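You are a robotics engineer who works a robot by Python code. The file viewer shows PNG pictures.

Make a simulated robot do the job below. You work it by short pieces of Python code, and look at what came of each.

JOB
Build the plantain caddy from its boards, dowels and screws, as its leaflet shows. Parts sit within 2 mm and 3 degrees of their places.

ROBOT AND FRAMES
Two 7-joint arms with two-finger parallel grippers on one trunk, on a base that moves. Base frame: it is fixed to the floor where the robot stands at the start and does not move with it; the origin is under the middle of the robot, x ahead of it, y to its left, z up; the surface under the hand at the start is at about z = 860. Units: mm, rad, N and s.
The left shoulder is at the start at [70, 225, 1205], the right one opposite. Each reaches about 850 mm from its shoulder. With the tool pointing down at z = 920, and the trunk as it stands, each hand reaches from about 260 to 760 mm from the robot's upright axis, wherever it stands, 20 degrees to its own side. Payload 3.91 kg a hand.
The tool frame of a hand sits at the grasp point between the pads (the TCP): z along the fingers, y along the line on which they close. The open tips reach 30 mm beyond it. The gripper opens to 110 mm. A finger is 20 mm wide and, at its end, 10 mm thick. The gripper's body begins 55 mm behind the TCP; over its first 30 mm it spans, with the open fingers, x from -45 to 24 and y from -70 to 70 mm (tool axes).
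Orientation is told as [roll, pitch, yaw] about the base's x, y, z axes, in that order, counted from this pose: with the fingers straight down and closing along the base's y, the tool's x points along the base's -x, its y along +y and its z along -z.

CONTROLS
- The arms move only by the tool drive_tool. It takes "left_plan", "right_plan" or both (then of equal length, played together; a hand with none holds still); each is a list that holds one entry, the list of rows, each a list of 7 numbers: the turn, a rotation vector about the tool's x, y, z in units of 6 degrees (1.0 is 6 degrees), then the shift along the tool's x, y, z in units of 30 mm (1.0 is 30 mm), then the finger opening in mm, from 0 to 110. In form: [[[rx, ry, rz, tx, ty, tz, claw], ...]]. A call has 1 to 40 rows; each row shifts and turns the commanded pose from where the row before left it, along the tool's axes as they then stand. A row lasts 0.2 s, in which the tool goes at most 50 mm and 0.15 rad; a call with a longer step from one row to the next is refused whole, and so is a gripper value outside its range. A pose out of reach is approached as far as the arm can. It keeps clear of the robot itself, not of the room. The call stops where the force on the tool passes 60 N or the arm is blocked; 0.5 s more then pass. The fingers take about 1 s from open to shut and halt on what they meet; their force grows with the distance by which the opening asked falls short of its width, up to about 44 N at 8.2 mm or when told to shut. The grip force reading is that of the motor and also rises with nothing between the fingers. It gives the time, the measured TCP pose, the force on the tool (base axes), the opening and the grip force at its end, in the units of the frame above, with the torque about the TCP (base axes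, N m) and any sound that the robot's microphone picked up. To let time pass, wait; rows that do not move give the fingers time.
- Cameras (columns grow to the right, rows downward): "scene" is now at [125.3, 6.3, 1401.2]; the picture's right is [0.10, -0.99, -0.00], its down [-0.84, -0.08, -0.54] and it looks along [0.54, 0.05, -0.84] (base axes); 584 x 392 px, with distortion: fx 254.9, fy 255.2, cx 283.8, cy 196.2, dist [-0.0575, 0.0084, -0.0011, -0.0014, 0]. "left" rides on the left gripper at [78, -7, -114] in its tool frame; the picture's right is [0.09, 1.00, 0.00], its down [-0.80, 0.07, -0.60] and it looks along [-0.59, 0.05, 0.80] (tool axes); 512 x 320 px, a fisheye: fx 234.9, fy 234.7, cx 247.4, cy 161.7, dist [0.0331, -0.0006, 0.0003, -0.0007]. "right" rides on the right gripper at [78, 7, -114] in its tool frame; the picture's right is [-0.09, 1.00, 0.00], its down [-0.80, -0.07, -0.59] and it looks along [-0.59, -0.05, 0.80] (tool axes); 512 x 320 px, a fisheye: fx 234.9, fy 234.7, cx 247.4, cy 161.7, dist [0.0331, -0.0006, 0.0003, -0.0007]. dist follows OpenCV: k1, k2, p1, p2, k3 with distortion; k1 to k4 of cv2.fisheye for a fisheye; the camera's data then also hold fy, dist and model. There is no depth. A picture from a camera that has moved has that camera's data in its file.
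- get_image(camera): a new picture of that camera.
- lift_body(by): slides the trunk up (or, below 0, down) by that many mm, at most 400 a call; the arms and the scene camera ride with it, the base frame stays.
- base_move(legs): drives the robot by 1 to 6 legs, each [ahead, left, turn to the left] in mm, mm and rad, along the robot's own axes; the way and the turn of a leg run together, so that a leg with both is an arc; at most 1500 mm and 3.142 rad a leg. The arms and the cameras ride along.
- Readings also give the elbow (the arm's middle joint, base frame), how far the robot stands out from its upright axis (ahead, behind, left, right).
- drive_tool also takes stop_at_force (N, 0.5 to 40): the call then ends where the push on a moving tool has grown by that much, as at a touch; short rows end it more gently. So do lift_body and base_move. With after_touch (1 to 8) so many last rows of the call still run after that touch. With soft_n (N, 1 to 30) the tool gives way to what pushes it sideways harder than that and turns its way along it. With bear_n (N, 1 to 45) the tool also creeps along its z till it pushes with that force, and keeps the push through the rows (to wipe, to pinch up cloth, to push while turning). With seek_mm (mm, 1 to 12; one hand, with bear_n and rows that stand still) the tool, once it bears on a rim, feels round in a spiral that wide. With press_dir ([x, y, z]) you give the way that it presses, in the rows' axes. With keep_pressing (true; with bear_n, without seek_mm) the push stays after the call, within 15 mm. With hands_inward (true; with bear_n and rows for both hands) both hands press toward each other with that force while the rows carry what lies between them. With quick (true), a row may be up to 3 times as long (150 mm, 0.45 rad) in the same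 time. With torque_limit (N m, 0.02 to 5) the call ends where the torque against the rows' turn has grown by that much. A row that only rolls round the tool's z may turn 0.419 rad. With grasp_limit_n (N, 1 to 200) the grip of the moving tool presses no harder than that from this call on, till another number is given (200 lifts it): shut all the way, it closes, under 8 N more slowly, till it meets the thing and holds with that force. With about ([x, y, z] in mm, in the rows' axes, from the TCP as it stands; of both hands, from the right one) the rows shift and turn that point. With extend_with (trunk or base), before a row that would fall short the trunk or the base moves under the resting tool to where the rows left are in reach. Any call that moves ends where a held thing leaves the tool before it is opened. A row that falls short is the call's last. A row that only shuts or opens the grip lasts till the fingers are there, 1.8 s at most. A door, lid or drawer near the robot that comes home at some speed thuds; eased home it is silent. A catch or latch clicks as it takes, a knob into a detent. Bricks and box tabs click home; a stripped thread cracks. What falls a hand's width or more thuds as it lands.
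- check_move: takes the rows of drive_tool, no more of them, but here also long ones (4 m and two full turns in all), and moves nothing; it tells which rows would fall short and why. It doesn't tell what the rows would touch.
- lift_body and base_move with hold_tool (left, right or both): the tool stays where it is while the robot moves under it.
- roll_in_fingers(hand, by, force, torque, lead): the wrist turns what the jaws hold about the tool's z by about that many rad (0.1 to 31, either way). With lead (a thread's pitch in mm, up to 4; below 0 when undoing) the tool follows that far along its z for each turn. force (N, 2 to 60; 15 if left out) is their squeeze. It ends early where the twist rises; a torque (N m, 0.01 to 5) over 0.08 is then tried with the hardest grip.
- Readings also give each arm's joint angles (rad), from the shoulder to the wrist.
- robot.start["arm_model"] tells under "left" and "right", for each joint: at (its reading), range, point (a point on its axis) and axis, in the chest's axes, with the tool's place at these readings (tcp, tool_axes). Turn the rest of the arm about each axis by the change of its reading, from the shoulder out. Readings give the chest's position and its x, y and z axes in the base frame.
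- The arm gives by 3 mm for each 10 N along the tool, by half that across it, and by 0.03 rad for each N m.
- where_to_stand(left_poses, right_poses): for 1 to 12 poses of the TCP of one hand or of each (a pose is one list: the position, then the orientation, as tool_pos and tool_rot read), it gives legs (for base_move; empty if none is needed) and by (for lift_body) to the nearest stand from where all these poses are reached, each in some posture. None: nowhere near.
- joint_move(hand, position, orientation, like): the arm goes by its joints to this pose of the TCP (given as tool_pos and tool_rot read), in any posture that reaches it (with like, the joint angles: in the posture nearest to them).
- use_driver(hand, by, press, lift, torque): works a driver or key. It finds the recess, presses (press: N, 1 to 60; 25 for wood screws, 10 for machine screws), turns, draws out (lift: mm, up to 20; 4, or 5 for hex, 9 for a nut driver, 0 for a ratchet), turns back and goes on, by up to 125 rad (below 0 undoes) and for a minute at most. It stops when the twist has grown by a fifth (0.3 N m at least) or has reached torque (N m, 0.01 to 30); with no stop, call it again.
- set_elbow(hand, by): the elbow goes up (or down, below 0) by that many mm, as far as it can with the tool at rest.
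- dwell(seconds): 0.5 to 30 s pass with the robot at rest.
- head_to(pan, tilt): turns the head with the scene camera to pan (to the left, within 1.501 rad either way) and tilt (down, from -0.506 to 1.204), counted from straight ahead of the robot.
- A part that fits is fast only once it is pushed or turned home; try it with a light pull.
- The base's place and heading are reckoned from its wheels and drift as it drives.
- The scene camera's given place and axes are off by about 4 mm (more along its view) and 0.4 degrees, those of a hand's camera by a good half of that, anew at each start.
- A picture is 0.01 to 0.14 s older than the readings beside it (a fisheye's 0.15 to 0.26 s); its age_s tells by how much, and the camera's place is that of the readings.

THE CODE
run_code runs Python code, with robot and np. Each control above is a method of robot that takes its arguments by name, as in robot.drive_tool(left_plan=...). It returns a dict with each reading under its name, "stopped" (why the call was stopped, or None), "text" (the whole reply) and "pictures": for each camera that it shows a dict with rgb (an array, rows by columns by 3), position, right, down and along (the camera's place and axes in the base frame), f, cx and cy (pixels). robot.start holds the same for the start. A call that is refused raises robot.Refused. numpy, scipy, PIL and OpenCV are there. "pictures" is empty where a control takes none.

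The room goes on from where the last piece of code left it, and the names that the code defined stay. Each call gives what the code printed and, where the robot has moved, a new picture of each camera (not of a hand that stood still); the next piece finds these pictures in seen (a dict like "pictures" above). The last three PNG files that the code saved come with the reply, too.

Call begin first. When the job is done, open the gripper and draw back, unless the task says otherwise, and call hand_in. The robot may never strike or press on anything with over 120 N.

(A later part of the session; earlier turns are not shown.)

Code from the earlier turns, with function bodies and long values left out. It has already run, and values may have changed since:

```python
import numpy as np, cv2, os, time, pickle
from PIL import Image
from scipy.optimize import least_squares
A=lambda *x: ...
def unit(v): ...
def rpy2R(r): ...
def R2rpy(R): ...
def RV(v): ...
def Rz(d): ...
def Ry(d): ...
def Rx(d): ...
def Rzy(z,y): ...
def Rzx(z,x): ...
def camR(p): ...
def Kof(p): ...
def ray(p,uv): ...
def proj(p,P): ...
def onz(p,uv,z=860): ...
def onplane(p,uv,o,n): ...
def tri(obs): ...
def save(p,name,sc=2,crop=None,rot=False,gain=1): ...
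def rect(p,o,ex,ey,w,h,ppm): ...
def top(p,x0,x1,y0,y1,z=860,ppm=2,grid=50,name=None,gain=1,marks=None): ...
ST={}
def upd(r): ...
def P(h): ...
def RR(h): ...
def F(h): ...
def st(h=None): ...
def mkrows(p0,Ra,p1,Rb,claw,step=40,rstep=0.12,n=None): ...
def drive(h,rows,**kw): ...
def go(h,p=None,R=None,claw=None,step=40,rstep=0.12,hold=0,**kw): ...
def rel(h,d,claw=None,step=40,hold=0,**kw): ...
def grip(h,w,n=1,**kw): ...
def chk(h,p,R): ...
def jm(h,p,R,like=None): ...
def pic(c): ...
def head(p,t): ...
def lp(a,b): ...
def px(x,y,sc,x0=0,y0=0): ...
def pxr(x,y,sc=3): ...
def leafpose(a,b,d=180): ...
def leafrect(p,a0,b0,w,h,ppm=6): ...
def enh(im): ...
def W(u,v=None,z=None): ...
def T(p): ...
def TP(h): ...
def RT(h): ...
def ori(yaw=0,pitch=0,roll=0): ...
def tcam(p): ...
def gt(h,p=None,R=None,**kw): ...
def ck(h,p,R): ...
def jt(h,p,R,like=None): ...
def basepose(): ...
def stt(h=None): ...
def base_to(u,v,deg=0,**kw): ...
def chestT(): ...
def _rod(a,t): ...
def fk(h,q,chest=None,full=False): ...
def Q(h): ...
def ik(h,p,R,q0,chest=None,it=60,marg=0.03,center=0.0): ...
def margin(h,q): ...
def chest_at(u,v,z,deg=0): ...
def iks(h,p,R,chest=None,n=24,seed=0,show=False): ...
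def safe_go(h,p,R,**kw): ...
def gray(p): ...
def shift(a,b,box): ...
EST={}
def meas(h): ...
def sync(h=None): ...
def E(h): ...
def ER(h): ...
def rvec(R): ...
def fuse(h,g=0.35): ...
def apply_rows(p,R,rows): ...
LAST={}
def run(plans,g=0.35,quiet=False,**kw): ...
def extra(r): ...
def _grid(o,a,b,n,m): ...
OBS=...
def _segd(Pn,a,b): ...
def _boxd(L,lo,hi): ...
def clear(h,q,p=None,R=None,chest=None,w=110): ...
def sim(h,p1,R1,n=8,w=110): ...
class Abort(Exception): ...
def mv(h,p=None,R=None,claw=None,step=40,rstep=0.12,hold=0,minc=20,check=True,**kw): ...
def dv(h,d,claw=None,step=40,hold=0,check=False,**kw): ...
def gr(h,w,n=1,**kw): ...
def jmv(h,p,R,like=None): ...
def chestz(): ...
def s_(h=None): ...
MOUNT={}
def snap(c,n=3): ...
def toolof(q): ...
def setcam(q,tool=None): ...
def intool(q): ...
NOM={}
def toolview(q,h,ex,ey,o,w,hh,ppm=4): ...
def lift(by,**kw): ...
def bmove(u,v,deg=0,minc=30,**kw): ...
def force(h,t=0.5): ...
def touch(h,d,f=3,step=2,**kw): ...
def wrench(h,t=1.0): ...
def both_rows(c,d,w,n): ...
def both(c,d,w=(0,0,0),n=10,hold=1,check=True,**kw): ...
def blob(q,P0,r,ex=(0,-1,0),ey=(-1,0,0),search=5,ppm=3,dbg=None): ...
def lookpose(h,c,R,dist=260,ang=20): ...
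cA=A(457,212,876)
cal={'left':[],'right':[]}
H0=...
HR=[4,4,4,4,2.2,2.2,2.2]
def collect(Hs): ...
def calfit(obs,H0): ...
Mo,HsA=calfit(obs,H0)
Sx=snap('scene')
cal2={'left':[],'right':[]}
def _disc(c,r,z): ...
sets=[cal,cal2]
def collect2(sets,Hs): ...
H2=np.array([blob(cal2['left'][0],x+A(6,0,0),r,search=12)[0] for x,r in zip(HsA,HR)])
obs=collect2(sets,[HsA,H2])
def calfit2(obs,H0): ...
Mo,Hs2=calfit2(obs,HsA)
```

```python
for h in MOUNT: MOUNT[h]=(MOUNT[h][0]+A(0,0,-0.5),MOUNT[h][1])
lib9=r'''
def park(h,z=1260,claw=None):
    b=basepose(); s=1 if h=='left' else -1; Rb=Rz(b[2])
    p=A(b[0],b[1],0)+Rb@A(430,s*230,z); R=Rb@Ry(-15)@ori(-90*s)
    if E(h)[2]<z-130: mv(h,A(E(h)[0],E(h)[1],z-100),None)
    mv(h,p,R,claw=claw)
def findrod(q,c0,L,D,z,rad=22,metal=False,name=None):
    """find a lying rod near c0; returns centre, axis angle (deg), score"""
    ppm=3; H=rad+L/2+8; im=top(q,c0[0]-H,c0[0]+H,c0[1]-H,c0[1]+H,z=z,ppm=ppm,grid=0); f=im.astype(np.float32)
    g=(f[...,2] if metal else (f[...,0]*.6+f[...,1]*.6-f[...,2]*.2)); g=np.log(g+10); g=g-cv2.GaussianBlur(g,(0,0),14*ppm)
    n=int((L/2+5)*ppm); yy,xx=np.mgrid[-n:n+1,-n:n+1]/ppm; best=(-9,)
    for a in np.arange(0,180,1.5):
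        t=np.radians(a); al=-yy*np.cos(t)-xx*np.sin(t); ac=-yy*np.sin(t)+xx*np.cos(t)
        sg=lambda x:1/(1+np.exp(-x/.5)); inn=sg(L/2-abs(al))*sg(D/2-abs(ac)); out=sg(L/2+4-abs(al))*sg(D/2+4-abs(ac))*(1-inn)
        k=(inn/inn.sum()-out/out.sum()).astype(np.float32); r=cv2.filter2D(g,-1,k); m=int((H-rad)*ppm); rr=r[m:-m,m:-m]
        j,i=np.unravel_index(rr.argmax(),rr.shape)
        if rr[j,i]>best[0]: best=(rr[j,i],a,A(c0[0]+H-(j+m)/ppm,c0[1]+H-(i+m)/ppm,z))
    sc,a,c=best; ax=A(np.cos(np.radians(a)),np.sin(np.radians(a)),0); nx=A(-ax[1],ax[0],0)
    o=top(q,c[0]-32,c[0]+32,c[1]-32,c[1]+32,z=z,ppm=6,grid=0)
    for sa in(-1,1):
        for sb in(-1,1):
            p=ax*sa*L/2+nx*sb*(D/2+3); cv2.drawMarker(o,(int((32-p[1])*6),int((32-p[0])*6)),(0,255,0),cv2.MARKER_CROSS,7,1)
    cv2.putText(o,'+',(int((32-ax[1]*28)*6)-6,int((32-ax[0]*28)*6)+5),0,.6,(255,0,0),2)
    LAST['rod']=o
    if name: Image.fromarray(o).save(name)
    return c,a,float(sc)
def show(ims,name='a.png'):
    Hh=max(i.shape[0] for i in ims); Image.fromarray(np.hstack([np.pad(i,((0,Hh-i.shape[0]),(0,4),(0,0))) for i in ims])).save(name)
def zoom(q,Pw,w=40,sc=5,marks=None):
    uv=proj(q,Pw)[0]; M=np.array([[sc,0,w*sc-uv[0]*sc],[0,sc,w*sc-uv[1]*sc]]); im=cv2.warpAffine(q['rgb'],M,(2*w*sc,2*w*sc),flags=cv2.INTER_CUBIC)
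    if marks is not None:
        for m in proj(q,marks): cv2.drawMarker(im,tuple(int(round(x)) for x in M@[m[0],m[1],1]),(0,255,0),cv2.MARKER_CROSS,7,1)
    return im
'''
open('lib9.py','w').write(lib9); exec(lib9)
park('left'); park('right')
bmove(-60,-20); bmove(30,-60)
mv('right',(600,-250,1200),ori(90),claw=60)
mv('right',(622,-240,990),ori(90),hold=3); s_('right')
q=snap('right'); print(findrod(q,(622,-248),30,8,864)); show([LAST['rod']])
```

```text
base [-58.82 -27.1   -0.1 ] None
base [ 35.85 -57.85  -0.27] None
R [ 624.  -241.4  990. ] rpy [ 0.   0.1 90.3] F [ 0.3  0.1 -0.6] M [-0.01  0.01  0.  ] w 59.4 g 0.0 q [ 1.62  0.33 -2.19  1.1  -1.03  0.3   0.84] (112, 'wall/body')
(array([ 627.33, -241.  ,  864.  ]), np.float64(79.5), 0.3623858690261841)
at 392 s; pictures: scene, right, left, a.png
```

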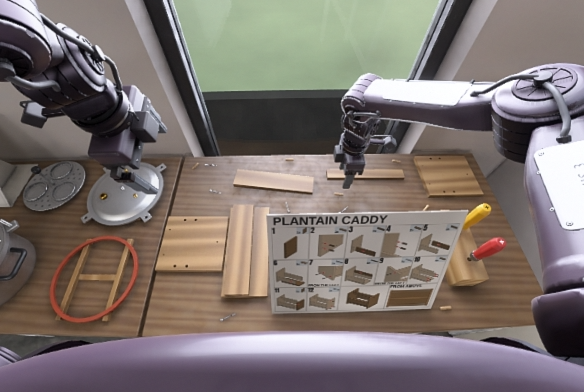

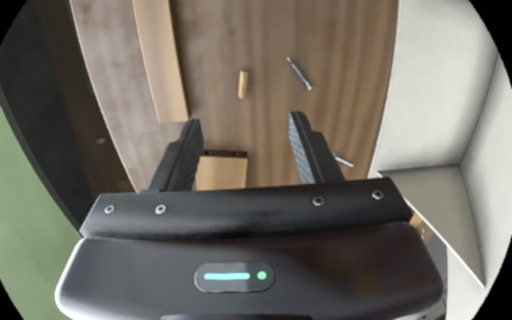

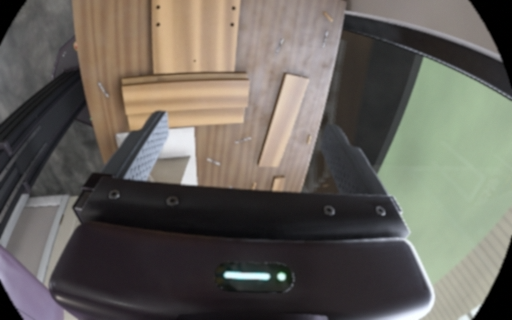

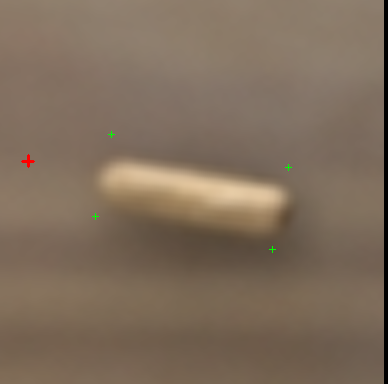

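```python
lib10=r'''
def nearyaw(a,ref): return a+180*np.round((ref-a)/180)
def pickrod(h,c,yaw,off,L=30,D=8,metal=False,w=22,zt=860,minc=15,pitch=0):
    """off: where the rod's middle comes to lie along the tool's x"""
    z=zt+D/2; R=ori(yaw); c=A(c[0],c[1],z)
    mv(h,A(*(c-off*R[:,0])[:2],zt+75),R,claw=60,hold=3,minc=minc)
    q=snap(h); c2,a,sc=findrod(q,c,L,D,z,rad=8,metal=metal); im=LAST['rod']; a=nearyaw(a,yaw)
    print('rod',c2.round(1),a,round(sc,2),'moved',(c2-c).round(1))
    if abs(a-yaw)>12 or np.linalg.norm(c2-c)>7: show([im]); raise Abort('rod not where expected')
    R=ori(a); p=c2-off*R[:,0]
    mv(h,A(p[0],p[1],zt+38),R,claw=w,step=12,hold=3,minc=minc-10)
    s=touch(h,(0,0,-14),2.5,1); print('touch',TP(h).round(1),bool(s))
    if not s: raise Abort('no table')
    dv(h,(0,0,0.3)); gr(h,0); print('w',ST[h+'_gripper_width'],ST[h+'_grasp_force'])
    dv(h,(0,0,25),step=8,hold=2); print('w',ST[h+'_gripper_width'],ST[h+'_grasp_force'])
    q=intool(snap(h)); zc=30-D/2
    return [im,zoom(q,(off,0,zc),32,6,[(off+sa*L/2,sb*7,zc) for sa in(-1,1) for sb in(-1,1)])]
'''
open('lib10.py','w').write(lib10); exec(lib10)
show(pickrod('right',(626.7,-241.3),79.5,12))
```

```text
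rod [ 627.4 -241.   864. ] 79.5 0.36 moved [0.7 0.3 0. ]
touch [ 630.5 -229.7  889.4] True
w 6.0 44.2
w 6.0 44.1
at 400 s; pictures: scene, right, a.png
```

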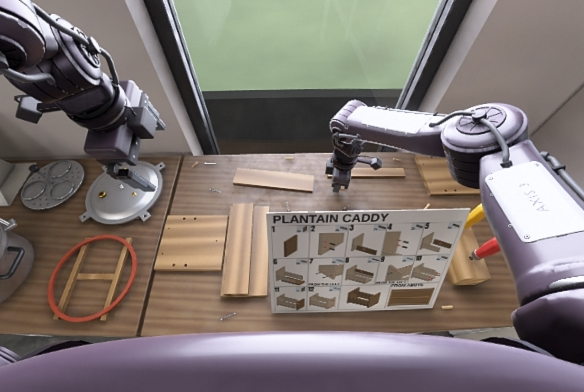

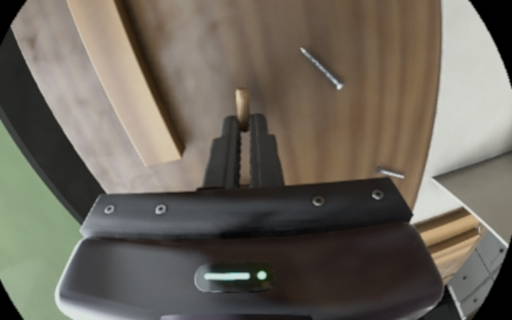

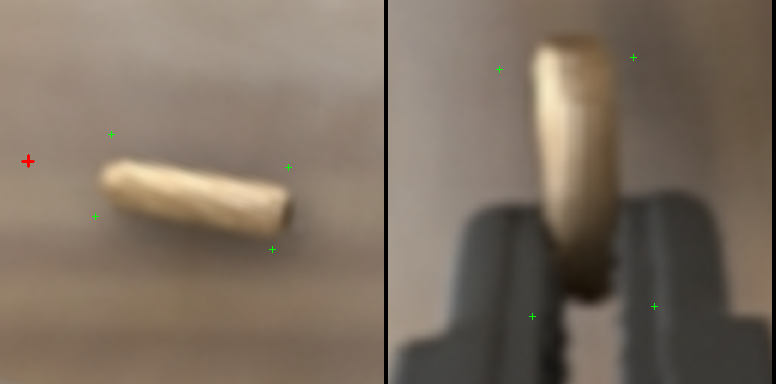

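```python
mv('right',(600,-230,1000),None); park('right')
bmove(-70,0); bmove(-90,205)
s2=np.sqrt(.5)
RG=Rzx((0,s2,-s2),(0,s2,s2)); RRc=Rzx((0,-s2,-s2),(1,0,0))
cH=A(450,215,1030)
pG=cH-RG@A(14,0,26)
mv('right',(420,100,1200),ori(180))
mv('right',(430,130,1130),Rx(25)@ori(265))
mv('right',pG,RG,hold=3); s_('right')
pR=pG+RG@A(46.5,0,26)
mv('left',pR-RRc[:,2]*130,Rx(-35)@ori(-160),claw=30)
mv('left',pR-RRc[:,2]*30,RRc,claw=30,hold=3); s_('left')
def held(h,pts): return E(h)+A(pts)@ER(h).T
mk=held('right',[(-1.5,0,26),(28.5,0,26),(10,3,30),(10,-3,30),(-10,3,30),(-10,-3,30)])
ql=snap('left'); qr=snap('right'); qs=snap('scene')
show([zoom(ql,cH,40,5,mk),zoom(qr,cH,40,5,mk),zoom(qs,cH,25,8,mk)])
```

```text
base [-75.17  -4.29  -0.16] None
base [-84.51 213.55  -0.1 ] None
R [ 452.2  187.5 1036.3] rpy [  0.   45.  -89.9] F [0.5 0.1 0.2] M [0.   0.   0.02] w 6.0 g 43.9 q [ 1.6   0.57 -2.13  1.49 -0.34  0.49 -2.02] (51, 'leaf/wrist')
L [ 449.9  257.2 1073.7] rpy [  44.9    0.3 -180. ] F [-0.1  0.1  1.3] M [-0.    0.02  0.02] w 29.6 g 0.1 q [ 1.71  0.65 -2.16  1.58 -0.35  0.52 -0.42] (175, 'nb/body')
at 423 s; pictures: scene, right, left, a.png
```

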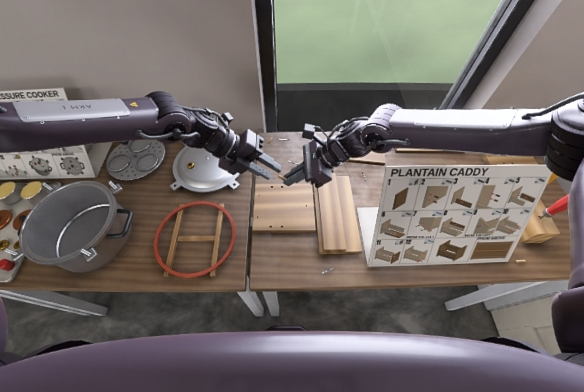

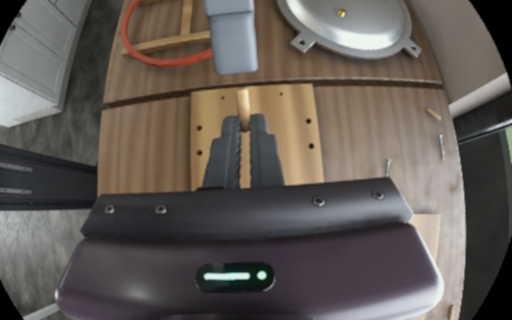

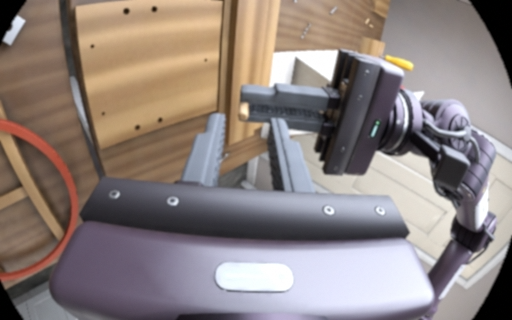

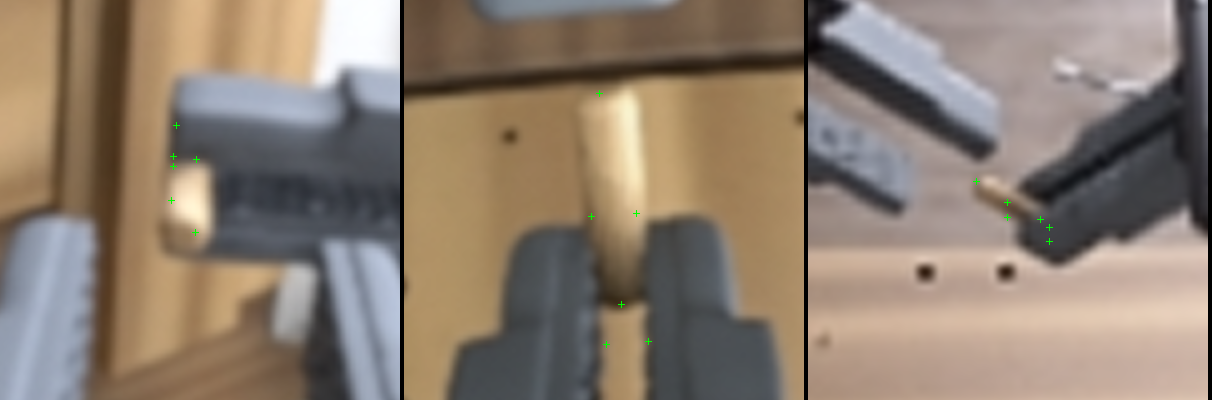

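```python
pR=held('right',(46.5,0.5,26.8))
mv('left',pR,RRc,step=5,hold=3); s_()
gr('left',0); s_()
gr('right',24); s_()
mv('right',E('right')-ER('right')[:,0]*15,None,step=8,hold=2)
mv('right',E('right')-ER('right')[:,2]*10,None,claw=70,step=8,hold=4)
mk=held('left',[(4,0,48),(-4,0,48),(10,-3,30),(-10,-3,30),(10,3,30),(-10,3,30)]); c=held('left',(0,0,36))
ql=snap('left'); qr=snap('right')
show([zoom(ql,c,35,6,mk),zoom(qr,c,35,6,mk)])
```

```text
L [ 451.1  237.3 1050.6] rpy [  44.9    0.2 -180. ] F [-0.3 -0.   0. ] M [-0.03  0.02  0.03] w 29.6 g 0.0 q [ 1.65  0.59 -2.15  1.53 -0.33  0.48 -0.41] (156, 'nb/body')
R [ 452.7  186.7 1036.8] rpy [  0.   45.  -89.8] F [-0.6  0.1 -0.4] M [-0.02  0.01 -0.01] w 6.0 g 44.2 q [ 1.59  0.57 -2.13  1.49 -0.33  0.48 -2.02] (51, 'leaf/wrist')
L [ 451.1  237.8 1050.3] rpy [ 44.9   0.1 180. ] F [1.  0.7 0.1] M [ 0.05 -0.02  0.05] w 6.0 g 44.0 q [ 1.65  0.59 -2.15  1.53 -0.33  0.48 -0.41] (156, 'nb/body')
R [ 452.6  186.4 1037.1] rpy [  0.1  45.  -89.8] F [-1.4 -0.9  1.2] M [ 0.   -0.02  0.02] w 6.0 g 44.5 q [ 1.59  0.57 -2.13  1.49 -0.33  0.48 -2.02] (51, 'leaf/wrist')
L [ 450.7  237.5 1050.6] rpy [ 44.9   0.1 180. ] F [-0.1 -0.3  0.3] M [ 0.    0.   -0.02] w 6.0 g 43.6 q [ 1.65  0.59 -2.15  1.53 -0.33  0.48 -0.42] (156, 'nb/body')
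R [ 452.1  186.6 1036. ] rpy [  0.   45.  -89.9] F [-0.7 -0.6 -0.3] M [ 0.01 -0.   -0.01] w 24.2 g 0.0 q [ 1.59  0.57 -2.13  1.49 -0.33  0.48 -2.02] (51, 'leaf/wrist')
at 429 s; pictures: scene, right, left, a.png
```

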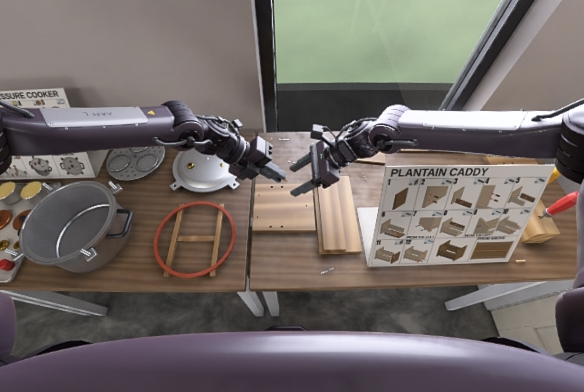

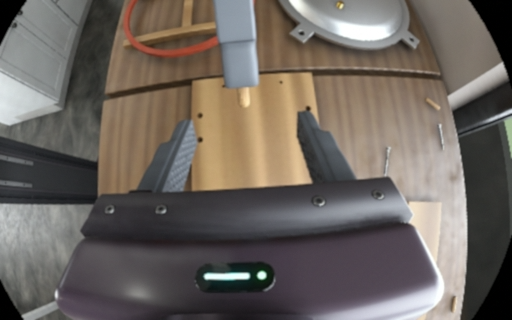

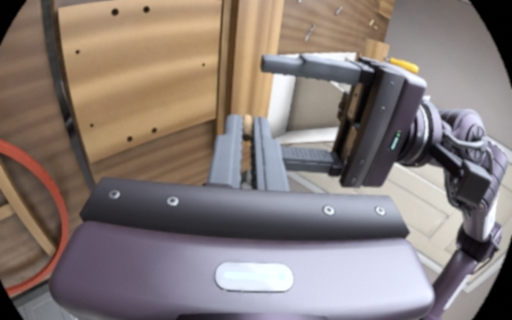

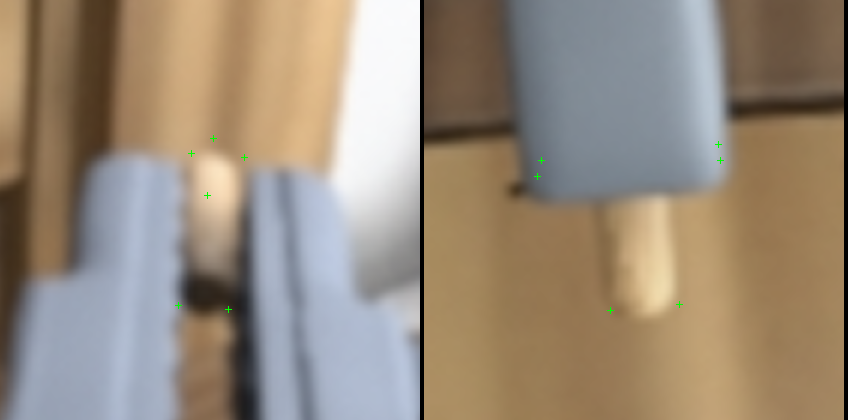

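```python
mv('right',E('right')-ER('right')[:,2]*60+A(0,0,40),None)
mv('right',(400,20,1240),Rx(15)@ori(180))
HA=Hs2[1].copy(); HA[:,2]=876
def holes(h,Hs,idx=range(7),search=8,q=None):
    q=snap(h) if q is None else q; got={}
    for k in idx:
        uv=proj(q,Hs[k])[0]
        if not(8<uv[0]<504 and 8<uv[1]<172): continue
        X,con,ro=blob(q,Hs[k],HR[k],search=search)
        if con>0.25 and ro<0.06: got[k]=X
    return got,q
def refit(Hs,got):
    ks=list(got); a=Hs[ks,:2]; b=np.array([got[k][:2] for k in ks]); ca=a.mean(0); cb=b.mean(0)
    th=np.arctan2(np.sum(np.cross(np.c_[a-ca,0*a[:,0]],np.c_[b-cb,0*a[:,0]])[:,2]),np.sum((a-ca)*(b-cb))) if len(ks)>1 else 0
    Rr=RV([0,0,th])[:2,:2]; out=Hs.copy(); out[:,:2]=(Hs[:,:2]-ca)@Rr.T+cb
    print('holes',ks,'shift',(cb-ca).round(2),'turn %.2f'%np.degrees(th),'res %.2f'%np.abs(out[ks,:2]-b).max()); return out
mv('left',(520,225,1000),ori(180),hold=3)
got,q=holes('left',HA,search=12); HA=refit(HA,got)
mv('left',HA[0]+A(0,0,48+22),ori(180),step=20,hold=3)
got,q=holes('left',HA,search=4); HA=refit(HA,got); s_('left'); print(HA[0],E('left'))
show([zoom(q,HA[0],40,5,HA)])
```

```text
holes [0, 1, 4, 5, 6] shift [-1.16  2.13] turn 0.05 res 0.26
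holes [1, 4] shift [ 0.36 -0.63] turn -0.09 res 0.05
L [529.5 255.8 947. ] rpy [  0.   0. 180.] F [ 0.7  0.  -0.4] M [0.   0.01 0.  ] w 6.0 g 43.9 q [ 1.45 -0.16 -2.34  0.56 -1.    0.53 -0.63] (112, 'nb/fing')
[529.32 254.12 876.  ] [529.16 255.12 946.35]
at 438 s; pictures: scene, right, left, a.png
```

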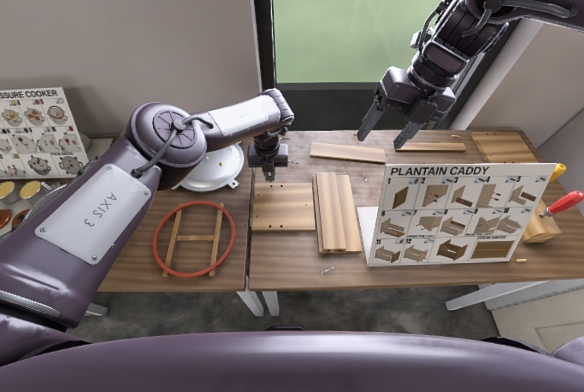

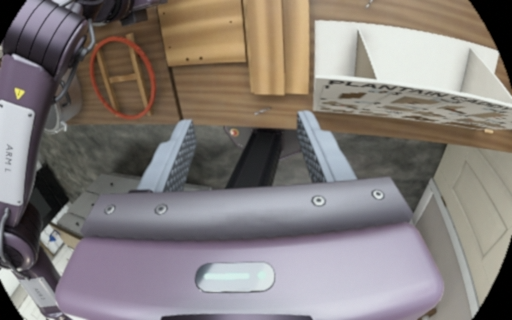

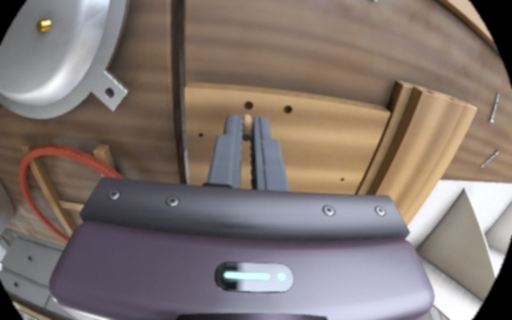

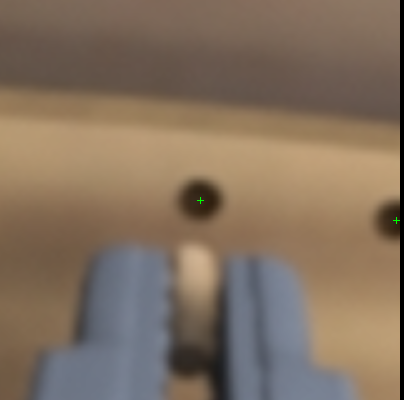

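```python
lift(-70,hold_tool='both'); s_()
mv('left',HA[0]+A(0,0,48+18),ori(180),step=20,hold=3)
got,q=holes('left',HA,search=4); HA=refit(HA,got)
pt=q['tool'][0]; d=HA[0]-pt; print(d)
dv('left',(d[0],d[1],-14),step=5,hold=3); s_('left')
s=touch('left',(0,0,-10),5,0.5); print(s); s_('left')
q=snap('left'); show([zoom(q,HA[0],40,5,HA)])
```

```text
L [528.7 256.  946.4] rpy [  0.   0. 180.] F [0.1 0.5 0.3] M [-0.02 -0.    0.01] w 6.0 g 43.8 q [ 1.62 -0.07 -2.22  0.78 -1.1   0.48 -0.62] (112, 'nb/fing')
R [ 398.4   18.4 1240.9] rpy [-15.    0.2 179.9] F [-0.2  0.3 -0.3] M [-0.01 -0.02  0.01] w 70.2 g 0.0 q [ 2.34  0.79 -2.    1.73 -1.4   0.69 -0.63] (70, 'leaf/fing')
holes [1, 4] shift [-0.1   0.24] turn -0.03 res 0.21
[  0.68   0.11 -67.08]
L [529.9 254.2 929.3] rpy [  0.   0. 180.] F [0.5 0.8 0.2] M [-0.01  0.01 -0.01] w 6.0 g 44.1 q [ 1.57 -0.1  -2.25  0.71 -1.08  0.49 -0.63] (110, 'nb/fing')
None
L [529.6 253.7 920.3] rpy [  0.1   0.1 180. ] F [ 0.7 -0.3  2.5] M [-0.05 -0.09 -0.02] w 6.0 g 44.0 q [ 1.53 -0.1  -2.21  0.67 -1.1   0.45 -0.67] (104, 'nb/body')
at 446 s; pictures: scene, left, a.png
```

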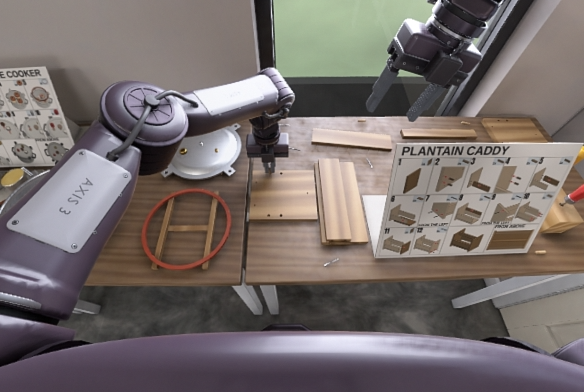

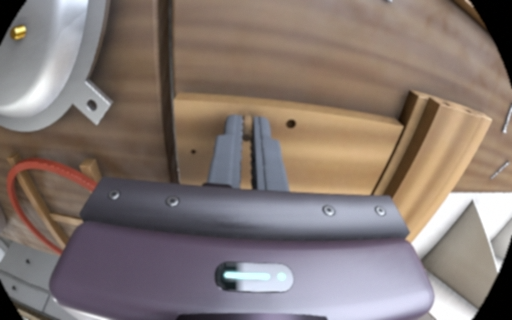

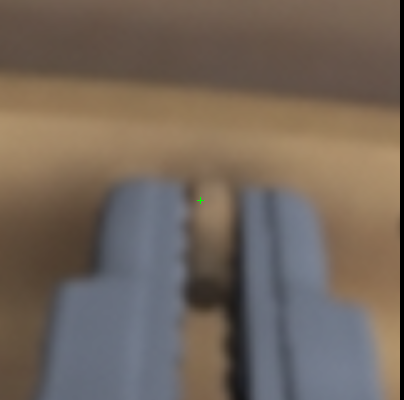

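```python
z0=E('left')[2]
for i in range(20):
    r=run({'left':[[0,0,0,0,0,1/30,0],[0,0,0,0,0,0,0],[0,0,0,0,0,0,0],[0,0,0,0,0,0,0]]},g=0); f=T(F('left'))
    print(i+1,TP('left').round(1),f.round(1),ST['left_moment'],ST['left_gripper_width'])
    if f[2]>32 or TP('left')[2]<908: break
```

```text
1 [529.9 254.5 919.8] [ 1.  -0.9  2.3] [-0.04, -0.05, 0.02] 6.0
2 [529.7 254.6 919.5] [-0.1 -0.4  6.9] [0.0, -0.11, 0.0] 6.0
3 [529.6 253.  918.5] [-2.5 -0.5  7.2] [-0.03, 0.01, 0.03] 6.0
4 [530.1 253.2 918. ] [-0.7 -1.5  8.2] [-0.06, 0.04, 0.01] 6.0
5 [530.7 253.6 917.7] [-0.7 -1.9  9.8] [-0.03, 0.05, -0.01] 6.0
6 [529.8 254.7 916.1] [-1.9 -0.5 11. ] [-0.05, 0.08, 0.03] 6.0
7 [529.8 254.7 916.3] [ 0.4 -0.9 12. ] [-0.06, 0.09, 0.01] 6.0
8 [529.3 254.6 916.2] [-3.3 -0.6 14.2] [-0.02, 0.07, -0.01] 6.0
9 [531.6 254.  917.4] [-1.4 -0.3 17.4] [-0.02, 0.05, -0.02] 6.0
10 [531.7 254.1 917. ] [ 0.9 -0.  19.3] [-0.06, 0.07, 0.01] 6.0
11 [530.3 255.4 914.2] [-1.   1.6 12.9] [-0.02, 0.04, 0.0] 6.0
12 [530.2 255.3 914.2] [-3.7  1.2 15.9] [-0.01, 0.1, 0.05] 6.0
13 [530.2 255.3 914.2] [-3.7  1.3 18.1] [-0.02, 0.07, 0.02] 6.0
14 [530.2 255.3 914.1] [-3.7  1.1 19.8] [-0.04, 0.14, 0.02] 6.0
15 [530.2 255.3 914.1] [-4.5  1.2 22.8] [-0.03, 0.15, -0.01] 6.0
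16 [530.4 255.3 914.1] [-5.9  0.1 24.3] [-0.05, 0.15, -0.01] 6.0
17 [530.4 255.3 913.9] [-3.   0.4 25.1] [0.0, 0.1, 0.02] 6.0
18 [531.8 254.8 911.8] [-2.6  0.4 26.6] [-0.04, 0.15, -0.04] 6.0
19 [530.2 254.1 911.4] [-3.7  0.7 24.6] [-0.05, 0.11, -0.01] 6.0
20 [531.  254.3 910.5] [-3.9  0.  25.8] [-0.08, 0.13, -0.01] 6.0
at 464 s; pictures: scene, left
```

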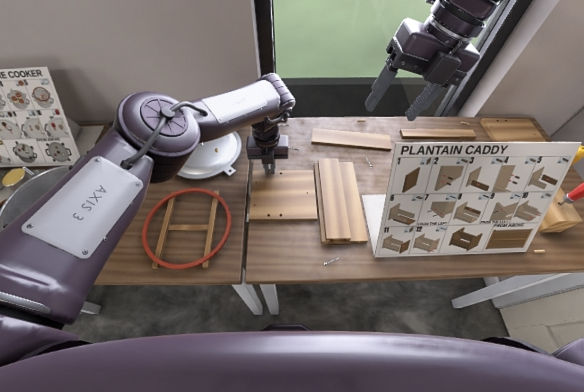

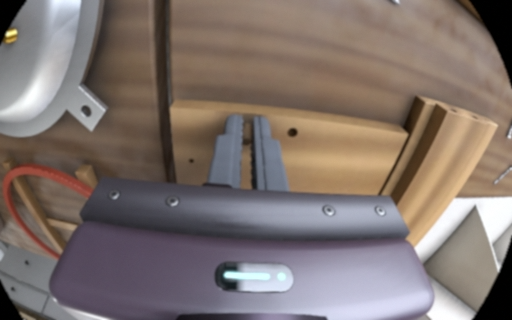

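```python
run({'left':[[0,0,0,0,0,-9/30,0]]+[[0,0,0,0,0,0,0]]*2},g=0); sync('left'); s_('left')
gr('left',20); mv('left',HA[0]+A(0,0,62),ori(180),step=10); gr('left',0,hold=0) if False else gr('left',0)
def feel(h,d=20,f=3):
    s=touch(h,(0,0,-d),f,0.7); return (round(TP(h)[2]-30,1) if s else None)
print('top',feel('left'))
r=run({'left':[[0,0,0,0,0,0,0]]*10},bear_n=40); s_('left')
mv('left',HA[0]+A(0,0,60),ori(180),hold=2)
print('top',feel('left'))
dv('left',(0,0,10)); mv('left',HA[0]+A(-30,0,40),ori(180),hold=2); print('board',feel('left'))
dv('left',(0,0,30)); mv('left',HA[0]+A(-20,0,80),ori(180),claw=70,hold=4)
q=snap('left'); show([zoom(q,HA[0],40,5,[HA[0]+A(0,0,z) for z in(0,10,20)]+[HA[1]])])
```

```text
L [531.  254.3 910.5] rpy [  -0.1    0.1 -179.9] F [ 2.4 -0.6  7. ] M [-0.02 -0.03 -0.03] w 6.0 g 44.6 q [ 1.5  -0.12 -2.23  0.62 -1.09  0.46 -0.68] (94, 'nb/body')
top 894.8
L [528.5 254.2 924.4] rpy [  -0.3    0.2 -180. ] F [-8.   2.3 39.2] M [ 0.13  0.2  -0.05] w 0.0 g 32.9 q [ 1.52 -0.14 -2.24  0.59 -1.11  0.49 -0.69] (108, 'nb/body')
top 894.6
board 876.7
at 485 s; pictures: scene, left, a.png
```

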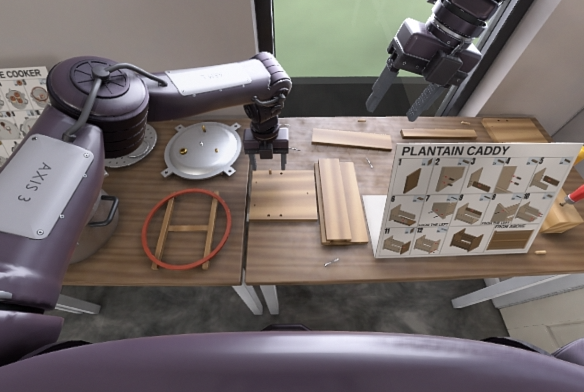

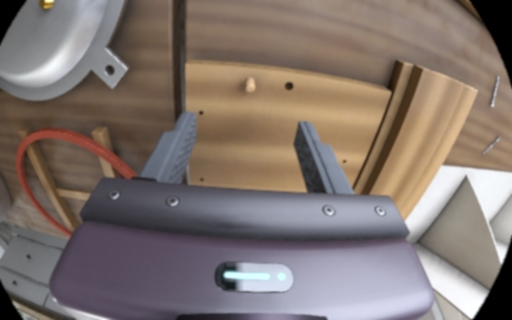

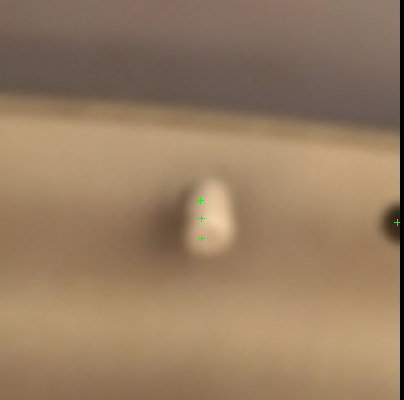

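```python
lib11=r'''
def chest_to(z,**kw):
    if abs(z-chestz())>12: lift(z-chestz(),**kw)
def travel(u,v,deg=0):
    """both hands parked; keeps the base off the table legs"""
    b=basepose()
    if abs(b[2])>3: bmove(b[0],b[1],0); b=basepose()
    pts=[]
    if b[1]>60 and v<=60: pts.append((min(b[0],-70),-20))
    if b[1]<=60 and v>60: pts.append((min(u,-70),-20))
    for p in pts: bmove(p[0],p[1],0)
    bmove(u,v,deg)
def lookrod(h,c0,yaw,L=30,D=8,metal=False,z=990,rad=22,minc=20):
    R=ori(yaw); p=A(c0[0],c0[1],z)
    if E(h)[2]>1150: mv(h,A(p[0]-15,p[1],1215),R,claw=60)
    mv(h,p,R,claw=60,hold=3,minc=minc)
    q=snap(h); c,a,sc=findrod(q,c0,L,D,860+D/2,rad=rad,metal=metal); a=nearyaw(a,yaw); print('seen',c.round(1),a,round(sc,2)); return c,a
def up_and_park(h):
    p=E(h); mv(h,A(p[0]-min(25,max(0,p[0]-basepose()[0]-560)),p[1],1000),None,minc=5); mv(h,A(min(p[0],basepose()[0]+560),p[1],1215),None); park(h)
def to_V():
    mv('right',(420,100,1200),ori(180)); mv('right',(430,130,1130),Rx(25)@ori(265)); mv('right',pG,RG,hold=3)
    pR=held('right',(46.5,0.3,26.8))
    mv('left',pR-RRc[:,2]*130,Rx(-35)@ori(-160),claw=30); mv('left',pR-RRc[:,2]*30,RRc,claw=30,hold=3)
def handover():
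    pR=held('right',(46.5,0.3,26.8)); mv('left',pR,RRc,step=5,hold=3)
    gr('left',0); w=ST['left_gripper_width']; print('left w',w,T(F('left')).round(1))
    if not 4.5<w<8: raise Abort('no dowel in left')
    gr('right',24); mv('right',E('right')-ER('right')[:,0]*15,None,step=8,hold=2); mv('right',E('right')-ER('right')[:,2]*10,None,claw=70,step=8,hold=4)
    mk=held('left',[(4,0,48),(-4,0,48),(4,0,33),(-4,0,33)]); c=held('left',(0,0,36)); im=zoom(snap('right'),c,30,6,mk)
    mv('right',E('right')-ER('right')[:,2]*60+A(0,0,40),None); mv('right',(400,20,1240),Rx(15)@ori(180)); return im
def feel(h,d=20,f=3):
    s=touch(h,(0,0,-d),f,0.7); return (round(TP(h)[2]-30,1) if s else None)
def insert_dowel(k,free,yaw=180):
    global HA
    R=ori(yaw); c=HA[free].mean(0)*.5+HA[k]*.5
    mv('left',A(c[0],c[1],1000),R,hold=3); got,q=holes('left',HA,idx=free,search=12); HA=refit(HA,got)
    mv('left',HA[k]+A(0,0,48+22),R,step=20,hold=3); got,q=holes('left',HA,idx=free,search=4)
    if got: HA=refit(HA,got)
    d=HA[k]-q['tool'][0]; dv('left',(d[0],d[1],d[2]+48+4),step=5,hold=3)
    s=touch('left',(0,0,-9),6,0.5); z=TP('left')[2]; print('entry',z,bool(s))
    if s and z>922.5:
        r=run({'left':[[0,0,0,0,0,0,0]]*5},bear_n=12,seek_mm=3); s_('left')
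        if TP('left')[2]>922.5: raise Abort('not in')
    for i in range(8):
        run({'left':[[0,0,0,0,0,1/30,0]]*2+[[0,0,0,0,0,0,0]]*2},g=0); f=T(F('left'))[2]
        if f>20 or TP('left')[2]<912: break
    s_('left'); run({'left':[[0,0,0,0,0,-f*.35/30,0]]+[[0,0,0,0,0,0,0]]*2},g=0); sync('left'); gr('left',20)
    p=E('left'); mv('left',A(p[0],p[1],938),R,step=10); gr('left',0)
    t0=feel('left'); run({'left':[[0,0,0,0,0,0,0]]*10},bear_n=38); mv('left',A(p[0],p[1],934),R,hold=2); print('top',t0,feel('left'))
    dv('left',(0,0,20)); mv('left',HA[k]+A(0,0,90)-20*R[:,0],R,claw=70,hold=4); q=snap('left')
    return zoom(q,HA[k],36,5,[HA[k]+A(0,0,z) for z in(0,18)])
'''
open('lib11.py','w').write(lib11); exec(lib11)
park('left'); park('right'); chest_to(1380); park('left'); park('right')
travel(30,-330)
c,a=lookrod('right',(565,-528),131); im0=LAST['rod']
show([im0]+pickrod('right',c,a,12))
```

```text
base [-84.74 -31.13   0.18] None
base [  24.89 -337.54   -0.16] None
seen [ 568. -524.  864.] 133.5 0.45
Traceback (most recent call last):
  File "code51", line 58, in <module>
    show([im0]+pickrod('right',c,a,12))
               ~~~~~~~^^^^^^^^^^^^^^^^
Abort: clearance (14, 'drv/fing')
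at 509 s; pictures: scene, right, left
```

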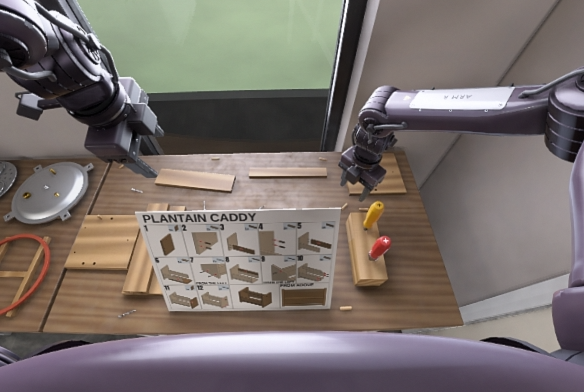

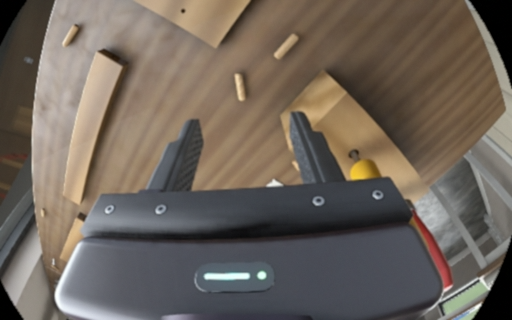

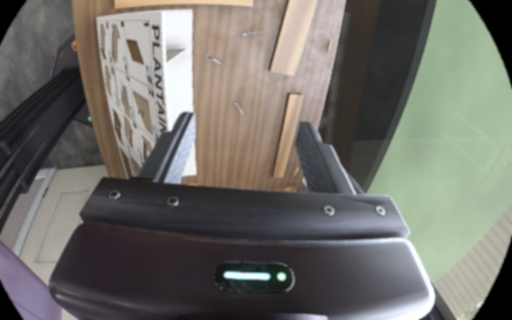

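```python
lib10=lib10.replace("R,claw=60,hold=3,minc=minc","R,claw=40,hold=3,minc=minc"); open('lib10.py','w').write(lib10); exec(lib10)
gr('right',40)
show([im0]+pickrod('right',c,a,12))
```

```text
rod [ 568.3 -526.   864. ] 133.5 0.45 moved [ 0.3 -2.   0. ]
touch [ 559.6 -515.1  890.3] True
w 6.0 43.7
w 6.0 43.9
at 517 s; pictures: scene, right, a.png
```

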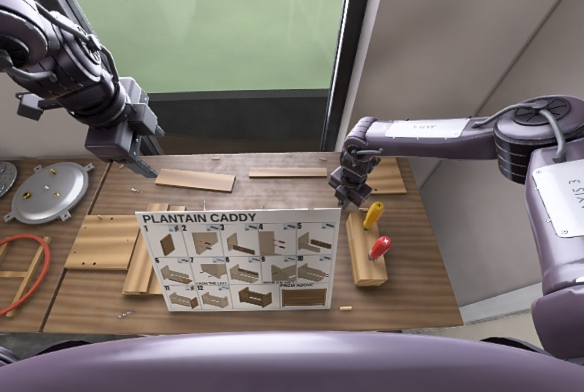

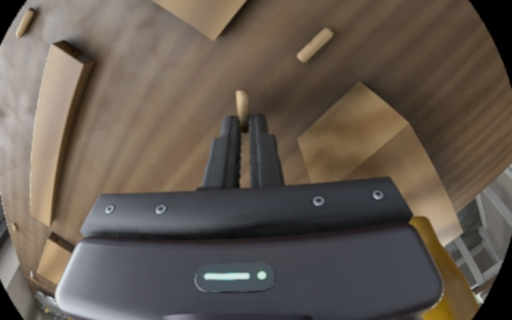

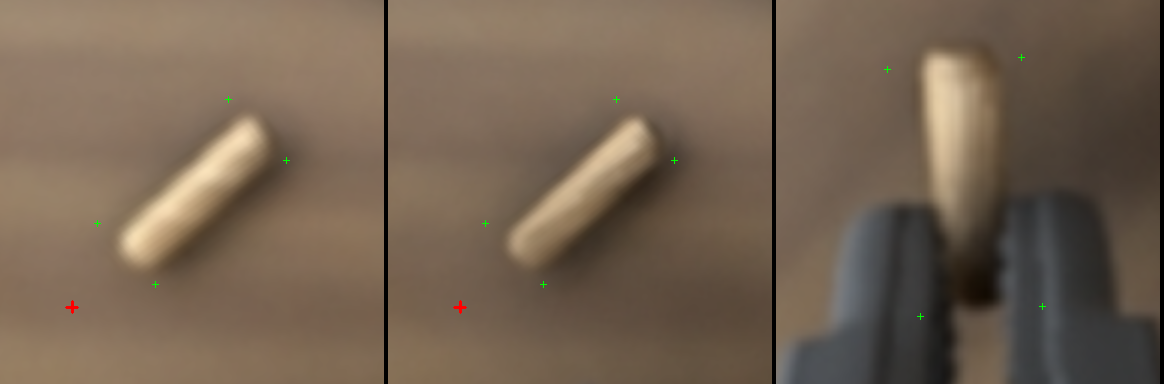

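```python
up_and_park('right'); travel(-85,205); chest_to(1325)
to_V(); im1=handover(); im2=insert_dowel(1,[1,2,3,4,5,6]); show([im1,im2])
```

```text
base [-79.57 -10.67  -0.27] None
base [-85.48 206.05  -0.73] None
left w 6.4 [ 0.1 -0.1  0.4]
holes [1, 4, 5, 6] shift [-1.3  -0.22] turn 0.19 res 0.66
holes [4] shift [-0.88  1.37] turn 0.00 res 0.00
entry 922.7 True
  >> the left tool went since the first touch: [-0.4, -6.0, -8.3] | stopped in row 5 (left hand): it sank and bears again, or is held from two sides; the commanded pose is now the measured one
L [524.2 216.9 915.1] rpy [  0.3  -0.3 179.9] F [0.1 0.9 0.1] M [ 0.04  0.01 -0.02] w 6.4 g 44.4 q [ 1.48 -0.22 -2.33  0.56 -1.03  0.55 -0.59] (120, 'nb/body')
L [525.1 215.6 907. ] rpy [   0.2    0.  -179.9] F [-2.7  2.7  9.1] M [0.14 0.05 0.01] w 6.4 g 44.4 q [ 1.45 -0.24 -2.35  0.51 -1.02  0.57 -0.59] (116, 'nb/body')
top 896.2 894.7
at 588 s; pictures: scene, right, left, a.png
```

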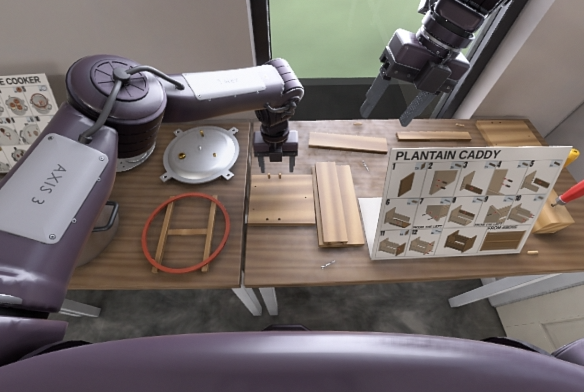

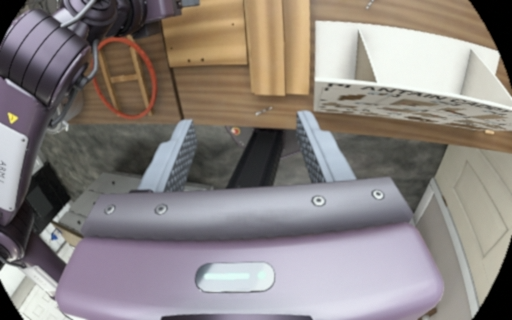

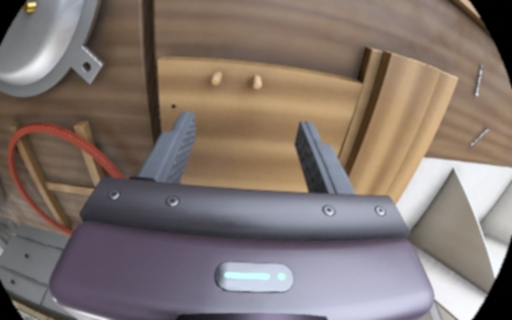

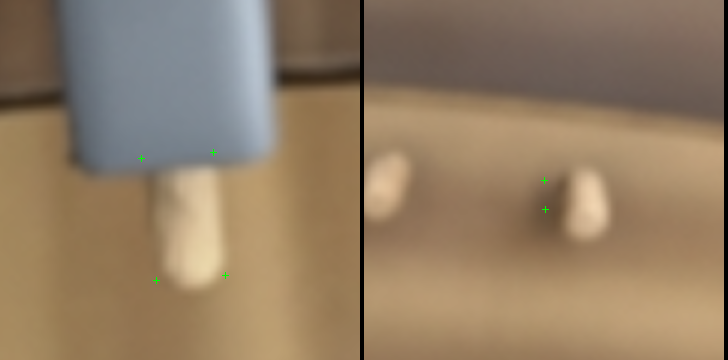

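```python
lib12=r'''
from scipy.ndimage import map_coordinates
class Box:
    def __init__(s,c,R,size): s.c=A(c); s.R=np.array(R,float); s.h=A(size)/2
    def pt(s,l): return s.c+A(l)@s.R.T
    def moved(s,d,w=(0,0,0),about=None):
        Q_=RV(w); o=s.c if about is None else A(about); return Box(o+Q_@(s.c-o)+A(d),Q_@s.R,s.h*2)
    def edges(s):
        for a in range(3):
            b,c=(a+1)%3,(a+2)%3
            for sb in(-1,1):
                for sc in(-1,1):
                    l=np.zeros(3); l[b]=sb*s.h[b]; l[c]=sc*s.h[c]; e=np.eye(3); yield l,e[a],s.h[a],e[b]*sb,e[c]*sc
    def hides(s,o,Pn,grow=0):
        lo=(o-s.c)@s.R; d=(Pn-o)@s.R; d=np.where(abs(d)<1e-9,1e-9,d); t1=(-s.h-grow-lo)/d; t2=(s.h+grow-lo)/d
        tn=np.minimum(t1,t2).max(1); tf=np.maximum(t1,t2).min(1); return (tn<tf)&(tf>0)&(tn<1-.3/np.linalg.norm(d,axis=1))
    def __repr__(s): return 'Box(%s, rot %s)'%(s.c.round(1),np.degrees(rvec(s.R)).round(2))
def handboxes(h,pose=None,w=None):
    p,R=EST[h] if pose is None else pose; w=ST[h+'_gripper_width'] if w is None else w
    B=lambda c,sz: Box(p+R@A(c),R,sz)
    return [B((0,s*(w/2+7),-13),(24,19,90)) for s in(-1,1)]+[B((0,0,-82),(52,max(114,w+40),56)),B((0,0,-180),(90,90,140)),B((80,0,-120),(50,50,50))]
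def esamples(q,boxes,occ,step=6,skip=None):
    out=[]; o=q['position']
    for bi,b in enumerate(boxes):
        for l,e,hl,n1,n2 in b.edges():
            v=(o-b.pt(l))@b.R; v=v/np.linalg.norm(v); f1,f2=v@n1,v@n2
            if max(f1,f2)<0.05: continue
            n=max(2,int(2*hl/step)); ts=(np.arange(n)+.5)/n*2*(hl-2)-(hl-2); L=l+np.outer(ts,e); Pn=b.pt(L); ok=np.ones(n,bool)
            for ob in boxes:
                if ob is not b: ok&=~ob.hides(o,Pn,-0.2)
            for ob in occ: ok&=~ob.hides(o,Pn,0.5)
            uv=proj(q,Pn); Hh,Ww=q['rgb'].shape[:2]; ok&=(uv[:,0]>6)&(uv[:,0]<Ww-6)&(uv[:,1]>5)&(uv[:,1]<(172 if q['model']=='fisheye' else Hh-6))&((Pn-o)@q['along']>20)
            t=proj(q,b.pt(L+e))-uv; t/=np.linalg.norm(t,axis=1)[:,None]; nn=np.c_[-t[:,1],t[:,0]]
            for f,na,nb in((f1,n1,n2),(f2,n2,n1)):      # leave out edges of faces that look thinner than 3.5 px
                if f>0: ok&=np.abs(((proj(q,b.pt(L-nb*2*(abs(nb)@b.h)))-uv)*nn).sum(1))>(3.5 if min(f1,f2)>0 else 0)
            if skip: ok&=~np.array([skip(bi,x) for x in L])
            for i in np.where(ok)[0]: out.append((bi,L[i],uv[i],nn[i],t[i]))
    return out
def emeasure(q,S_,rng):
    im=q['rgb'].astype(np.float32); ss=np.arange(-rng-1,rng+1.01,.25); uv=np.array([s[2] for s in S_]); nn=np.array([s[3] for s in S_]); tt=np.array([s[4] for s in S_])
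    pr=0
    for k in(-1.5,0,1.5):
        X=uv[:,None]+nn[:,None]*ss[None,:,None]+tt[:,None]*k
        pr=pr+np.stack([map_coordinates(im[...,c],[X[...,1],X[...,0]],order=3,mode='nearest') for c in range(3)],-1)/3
    g=np.linalg.norm(pr[:,8:]-pr[:,:-8],axis=-1)/2; s2_=ss[4:-4]; wg=g*np.exp(-(s2_/rng)**2*.7); i=wg.argmax(1); n=np.arange(len(i)); ic=np.clip(i,1,len(s2_)-2)
    a,b,c=g[n,ic-1],g[n,ic],g[n,ic+1]; off=s2_[ic]+.25*np.clip((a-c)/(2*(a-2*b+c)-1e-9),-1.5,1.5)
    return uv+nn*off[:,None],np.where(i==ic,b,0)
def efit(qs,boxes,free='uvZ',occ=(),rngs=(6,4,2.5,2),about=None,skip=None,ming=5,prior=None,step=6):
    """fit one rigid set of boxes to pictures; free: u v z shifts, X Y Z turns"""
    idx=['uvzXYZ'.index(c) for c in free]; about=np.mean([b.c for b in boxes],0) if about is None else A(about); x=np.zeros(6)
    place=lambda x:[b.moved(x[:3],x[3:]/100,about) for b in boxes]
    for rng in rngs:
        bs=place(x); D=[]
        for q in qs:
            S_=esamples(q,bs,list(occ)+q.get('occ',[]),step,skip)
            if not S_: continue
            m,g=emeasure(q,S_,rng); k=g>ming
            if k.any(): D.append((q,np.array([boxes[s[0]].pt(s[1]) for s in S_])[k],m[k],np.array([s[3] for s in S_])[k],np.minimum(g[k]/20,1)))
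        def res(y):
            xx=x.copy(); xx[idx]=y; Q_=RV(xx[3:]/100)
            return np.concatenate([((proj(q,about+(Pn-about)@Q_.T+xx[:3])-m)*nn).sum(1)*w for q,Pn,m,nn,w in D]+[y*(0.02 if prior is None else prior)])
        s=least_squares(res,x[idx],loss='cauchy',f_scale=rng/6); x[idx]=s.x
    LAST['fit']=D; print('fit shift',x[:3].round(2),'turn deg',np.degrees(x[3:]/100).round(2),'n',len(s.fun),'med px %.2f'%np.median(np.abs(s.fun)))
    return place(x)
def overlay(q,boxes,occ=(),sc=2,crop=None,pts=None,center=None,w=60):
    if center is not None: uv=proj(q,center)[0]; crop=(uv[0]-w,uv[1]-w,uv[0]+w,uv[1]+w)
    if crop is None: crop=(0,0,q['rgb'].shape[1],190 if q['model']=='fisheye' else q['rgb'].shape[0])
    M=np.array([[sc,0,-crop[0]*sc],[0,sc,-crop[1]*sc]],float); im=cv2.warpAffine(q['rgb'],M,(int((crop[2]-crop[0])*sc),int((crop[3]-crop[1])*sc)),flags=cv2.INTER_CUBIC)
    for s in esamples(q,boxes,list(occ)+q.get('occ',[]),max(3,16/sc)): cv2.circle(im,tuple(int(x*16) for x in M@[s[2][0],s[2][1],1]),14,(0,255,0),-1,cv2.LINE_AA,4)
    if pts is not None:
        for m in proj(q,pts): cv2.drawMarker(im,tuple(int(round(x)) for x in M@[m[0],m[1],1]),(255,0,0),cv2.MARKER_CROSS,7,1)
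    return im
_snap0=globals().get('_snap0',snap)
def snap(c,n=3):
    q=_snap0(c,n); q['occ']=sum([handboxes(h,q['tool'] if h==c else None)[:(3 if h==c else 5)] for h in('left','right')],[]); return q
'''
open('lib12.py','w').write(lib12); exec(lib12)
mv('left',(440,170,1060),ori(180),claw=110,hold=3); q1=snap('left')
got,_=holes('left',HA+A(-2,-4,0),idx=[2,3,4,5,6],search=10,q=q1); HA=refit(HA,got)
mv('left',(400,75,1060),ori(180),claw=110,hold=3); q2=snap('left')
EA=Box((455,208,868),np.eye(3),(170,190,16)); R1=Box((435,69,884),np.eye(3),(270,64,16)); BT=Box((433,49,868),np.eye(3),(270,124,16))
EA,=efit([q1,q2],[EA],occ=[R1,BT],rngs=(8,5,3,2)); R1,=efit([q1,q2],[R1],rngs=(8,5,3,2))
print(EA,R1); print((HA-EA.c)@EA.R)
Image.fromarray(np.vstack([overlay(q1,[EA,R1],sc=2.5),overlay(q2,[EA,R1],sc=2.5)])).save('a.png')
```

```text
holes [2, 3, 4, 5, 6] shift [-1.65 -4.34] turn -0.85 res 0.24
Traceback (most recent call last):
  File "code54", line 81, in <module>
    mv('left',(400,75,1060),ori(180),claw=110,hold=3); q2=snap('left')
    ~~^^^^^^^^^^^^^^^^^^^^^^^^^^^^^^^^^^^^^^^^^^^^^^^
Abort: reach: left hand would fall short: row 2, 3 (row 2: the arm would meet the other arm; short by 4.0 mm and 0.0 rad; no clear posture reaches the last pose from here; it does with the base 100.0 mm ahead and 0.0 to the left; it does with the tool turned by [-0.122, -0.227, 0.0] rad about the base axes; with extend_with the robot looks for a place from which the rows are in reach)
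at 590 s; pictures: scene, left
```

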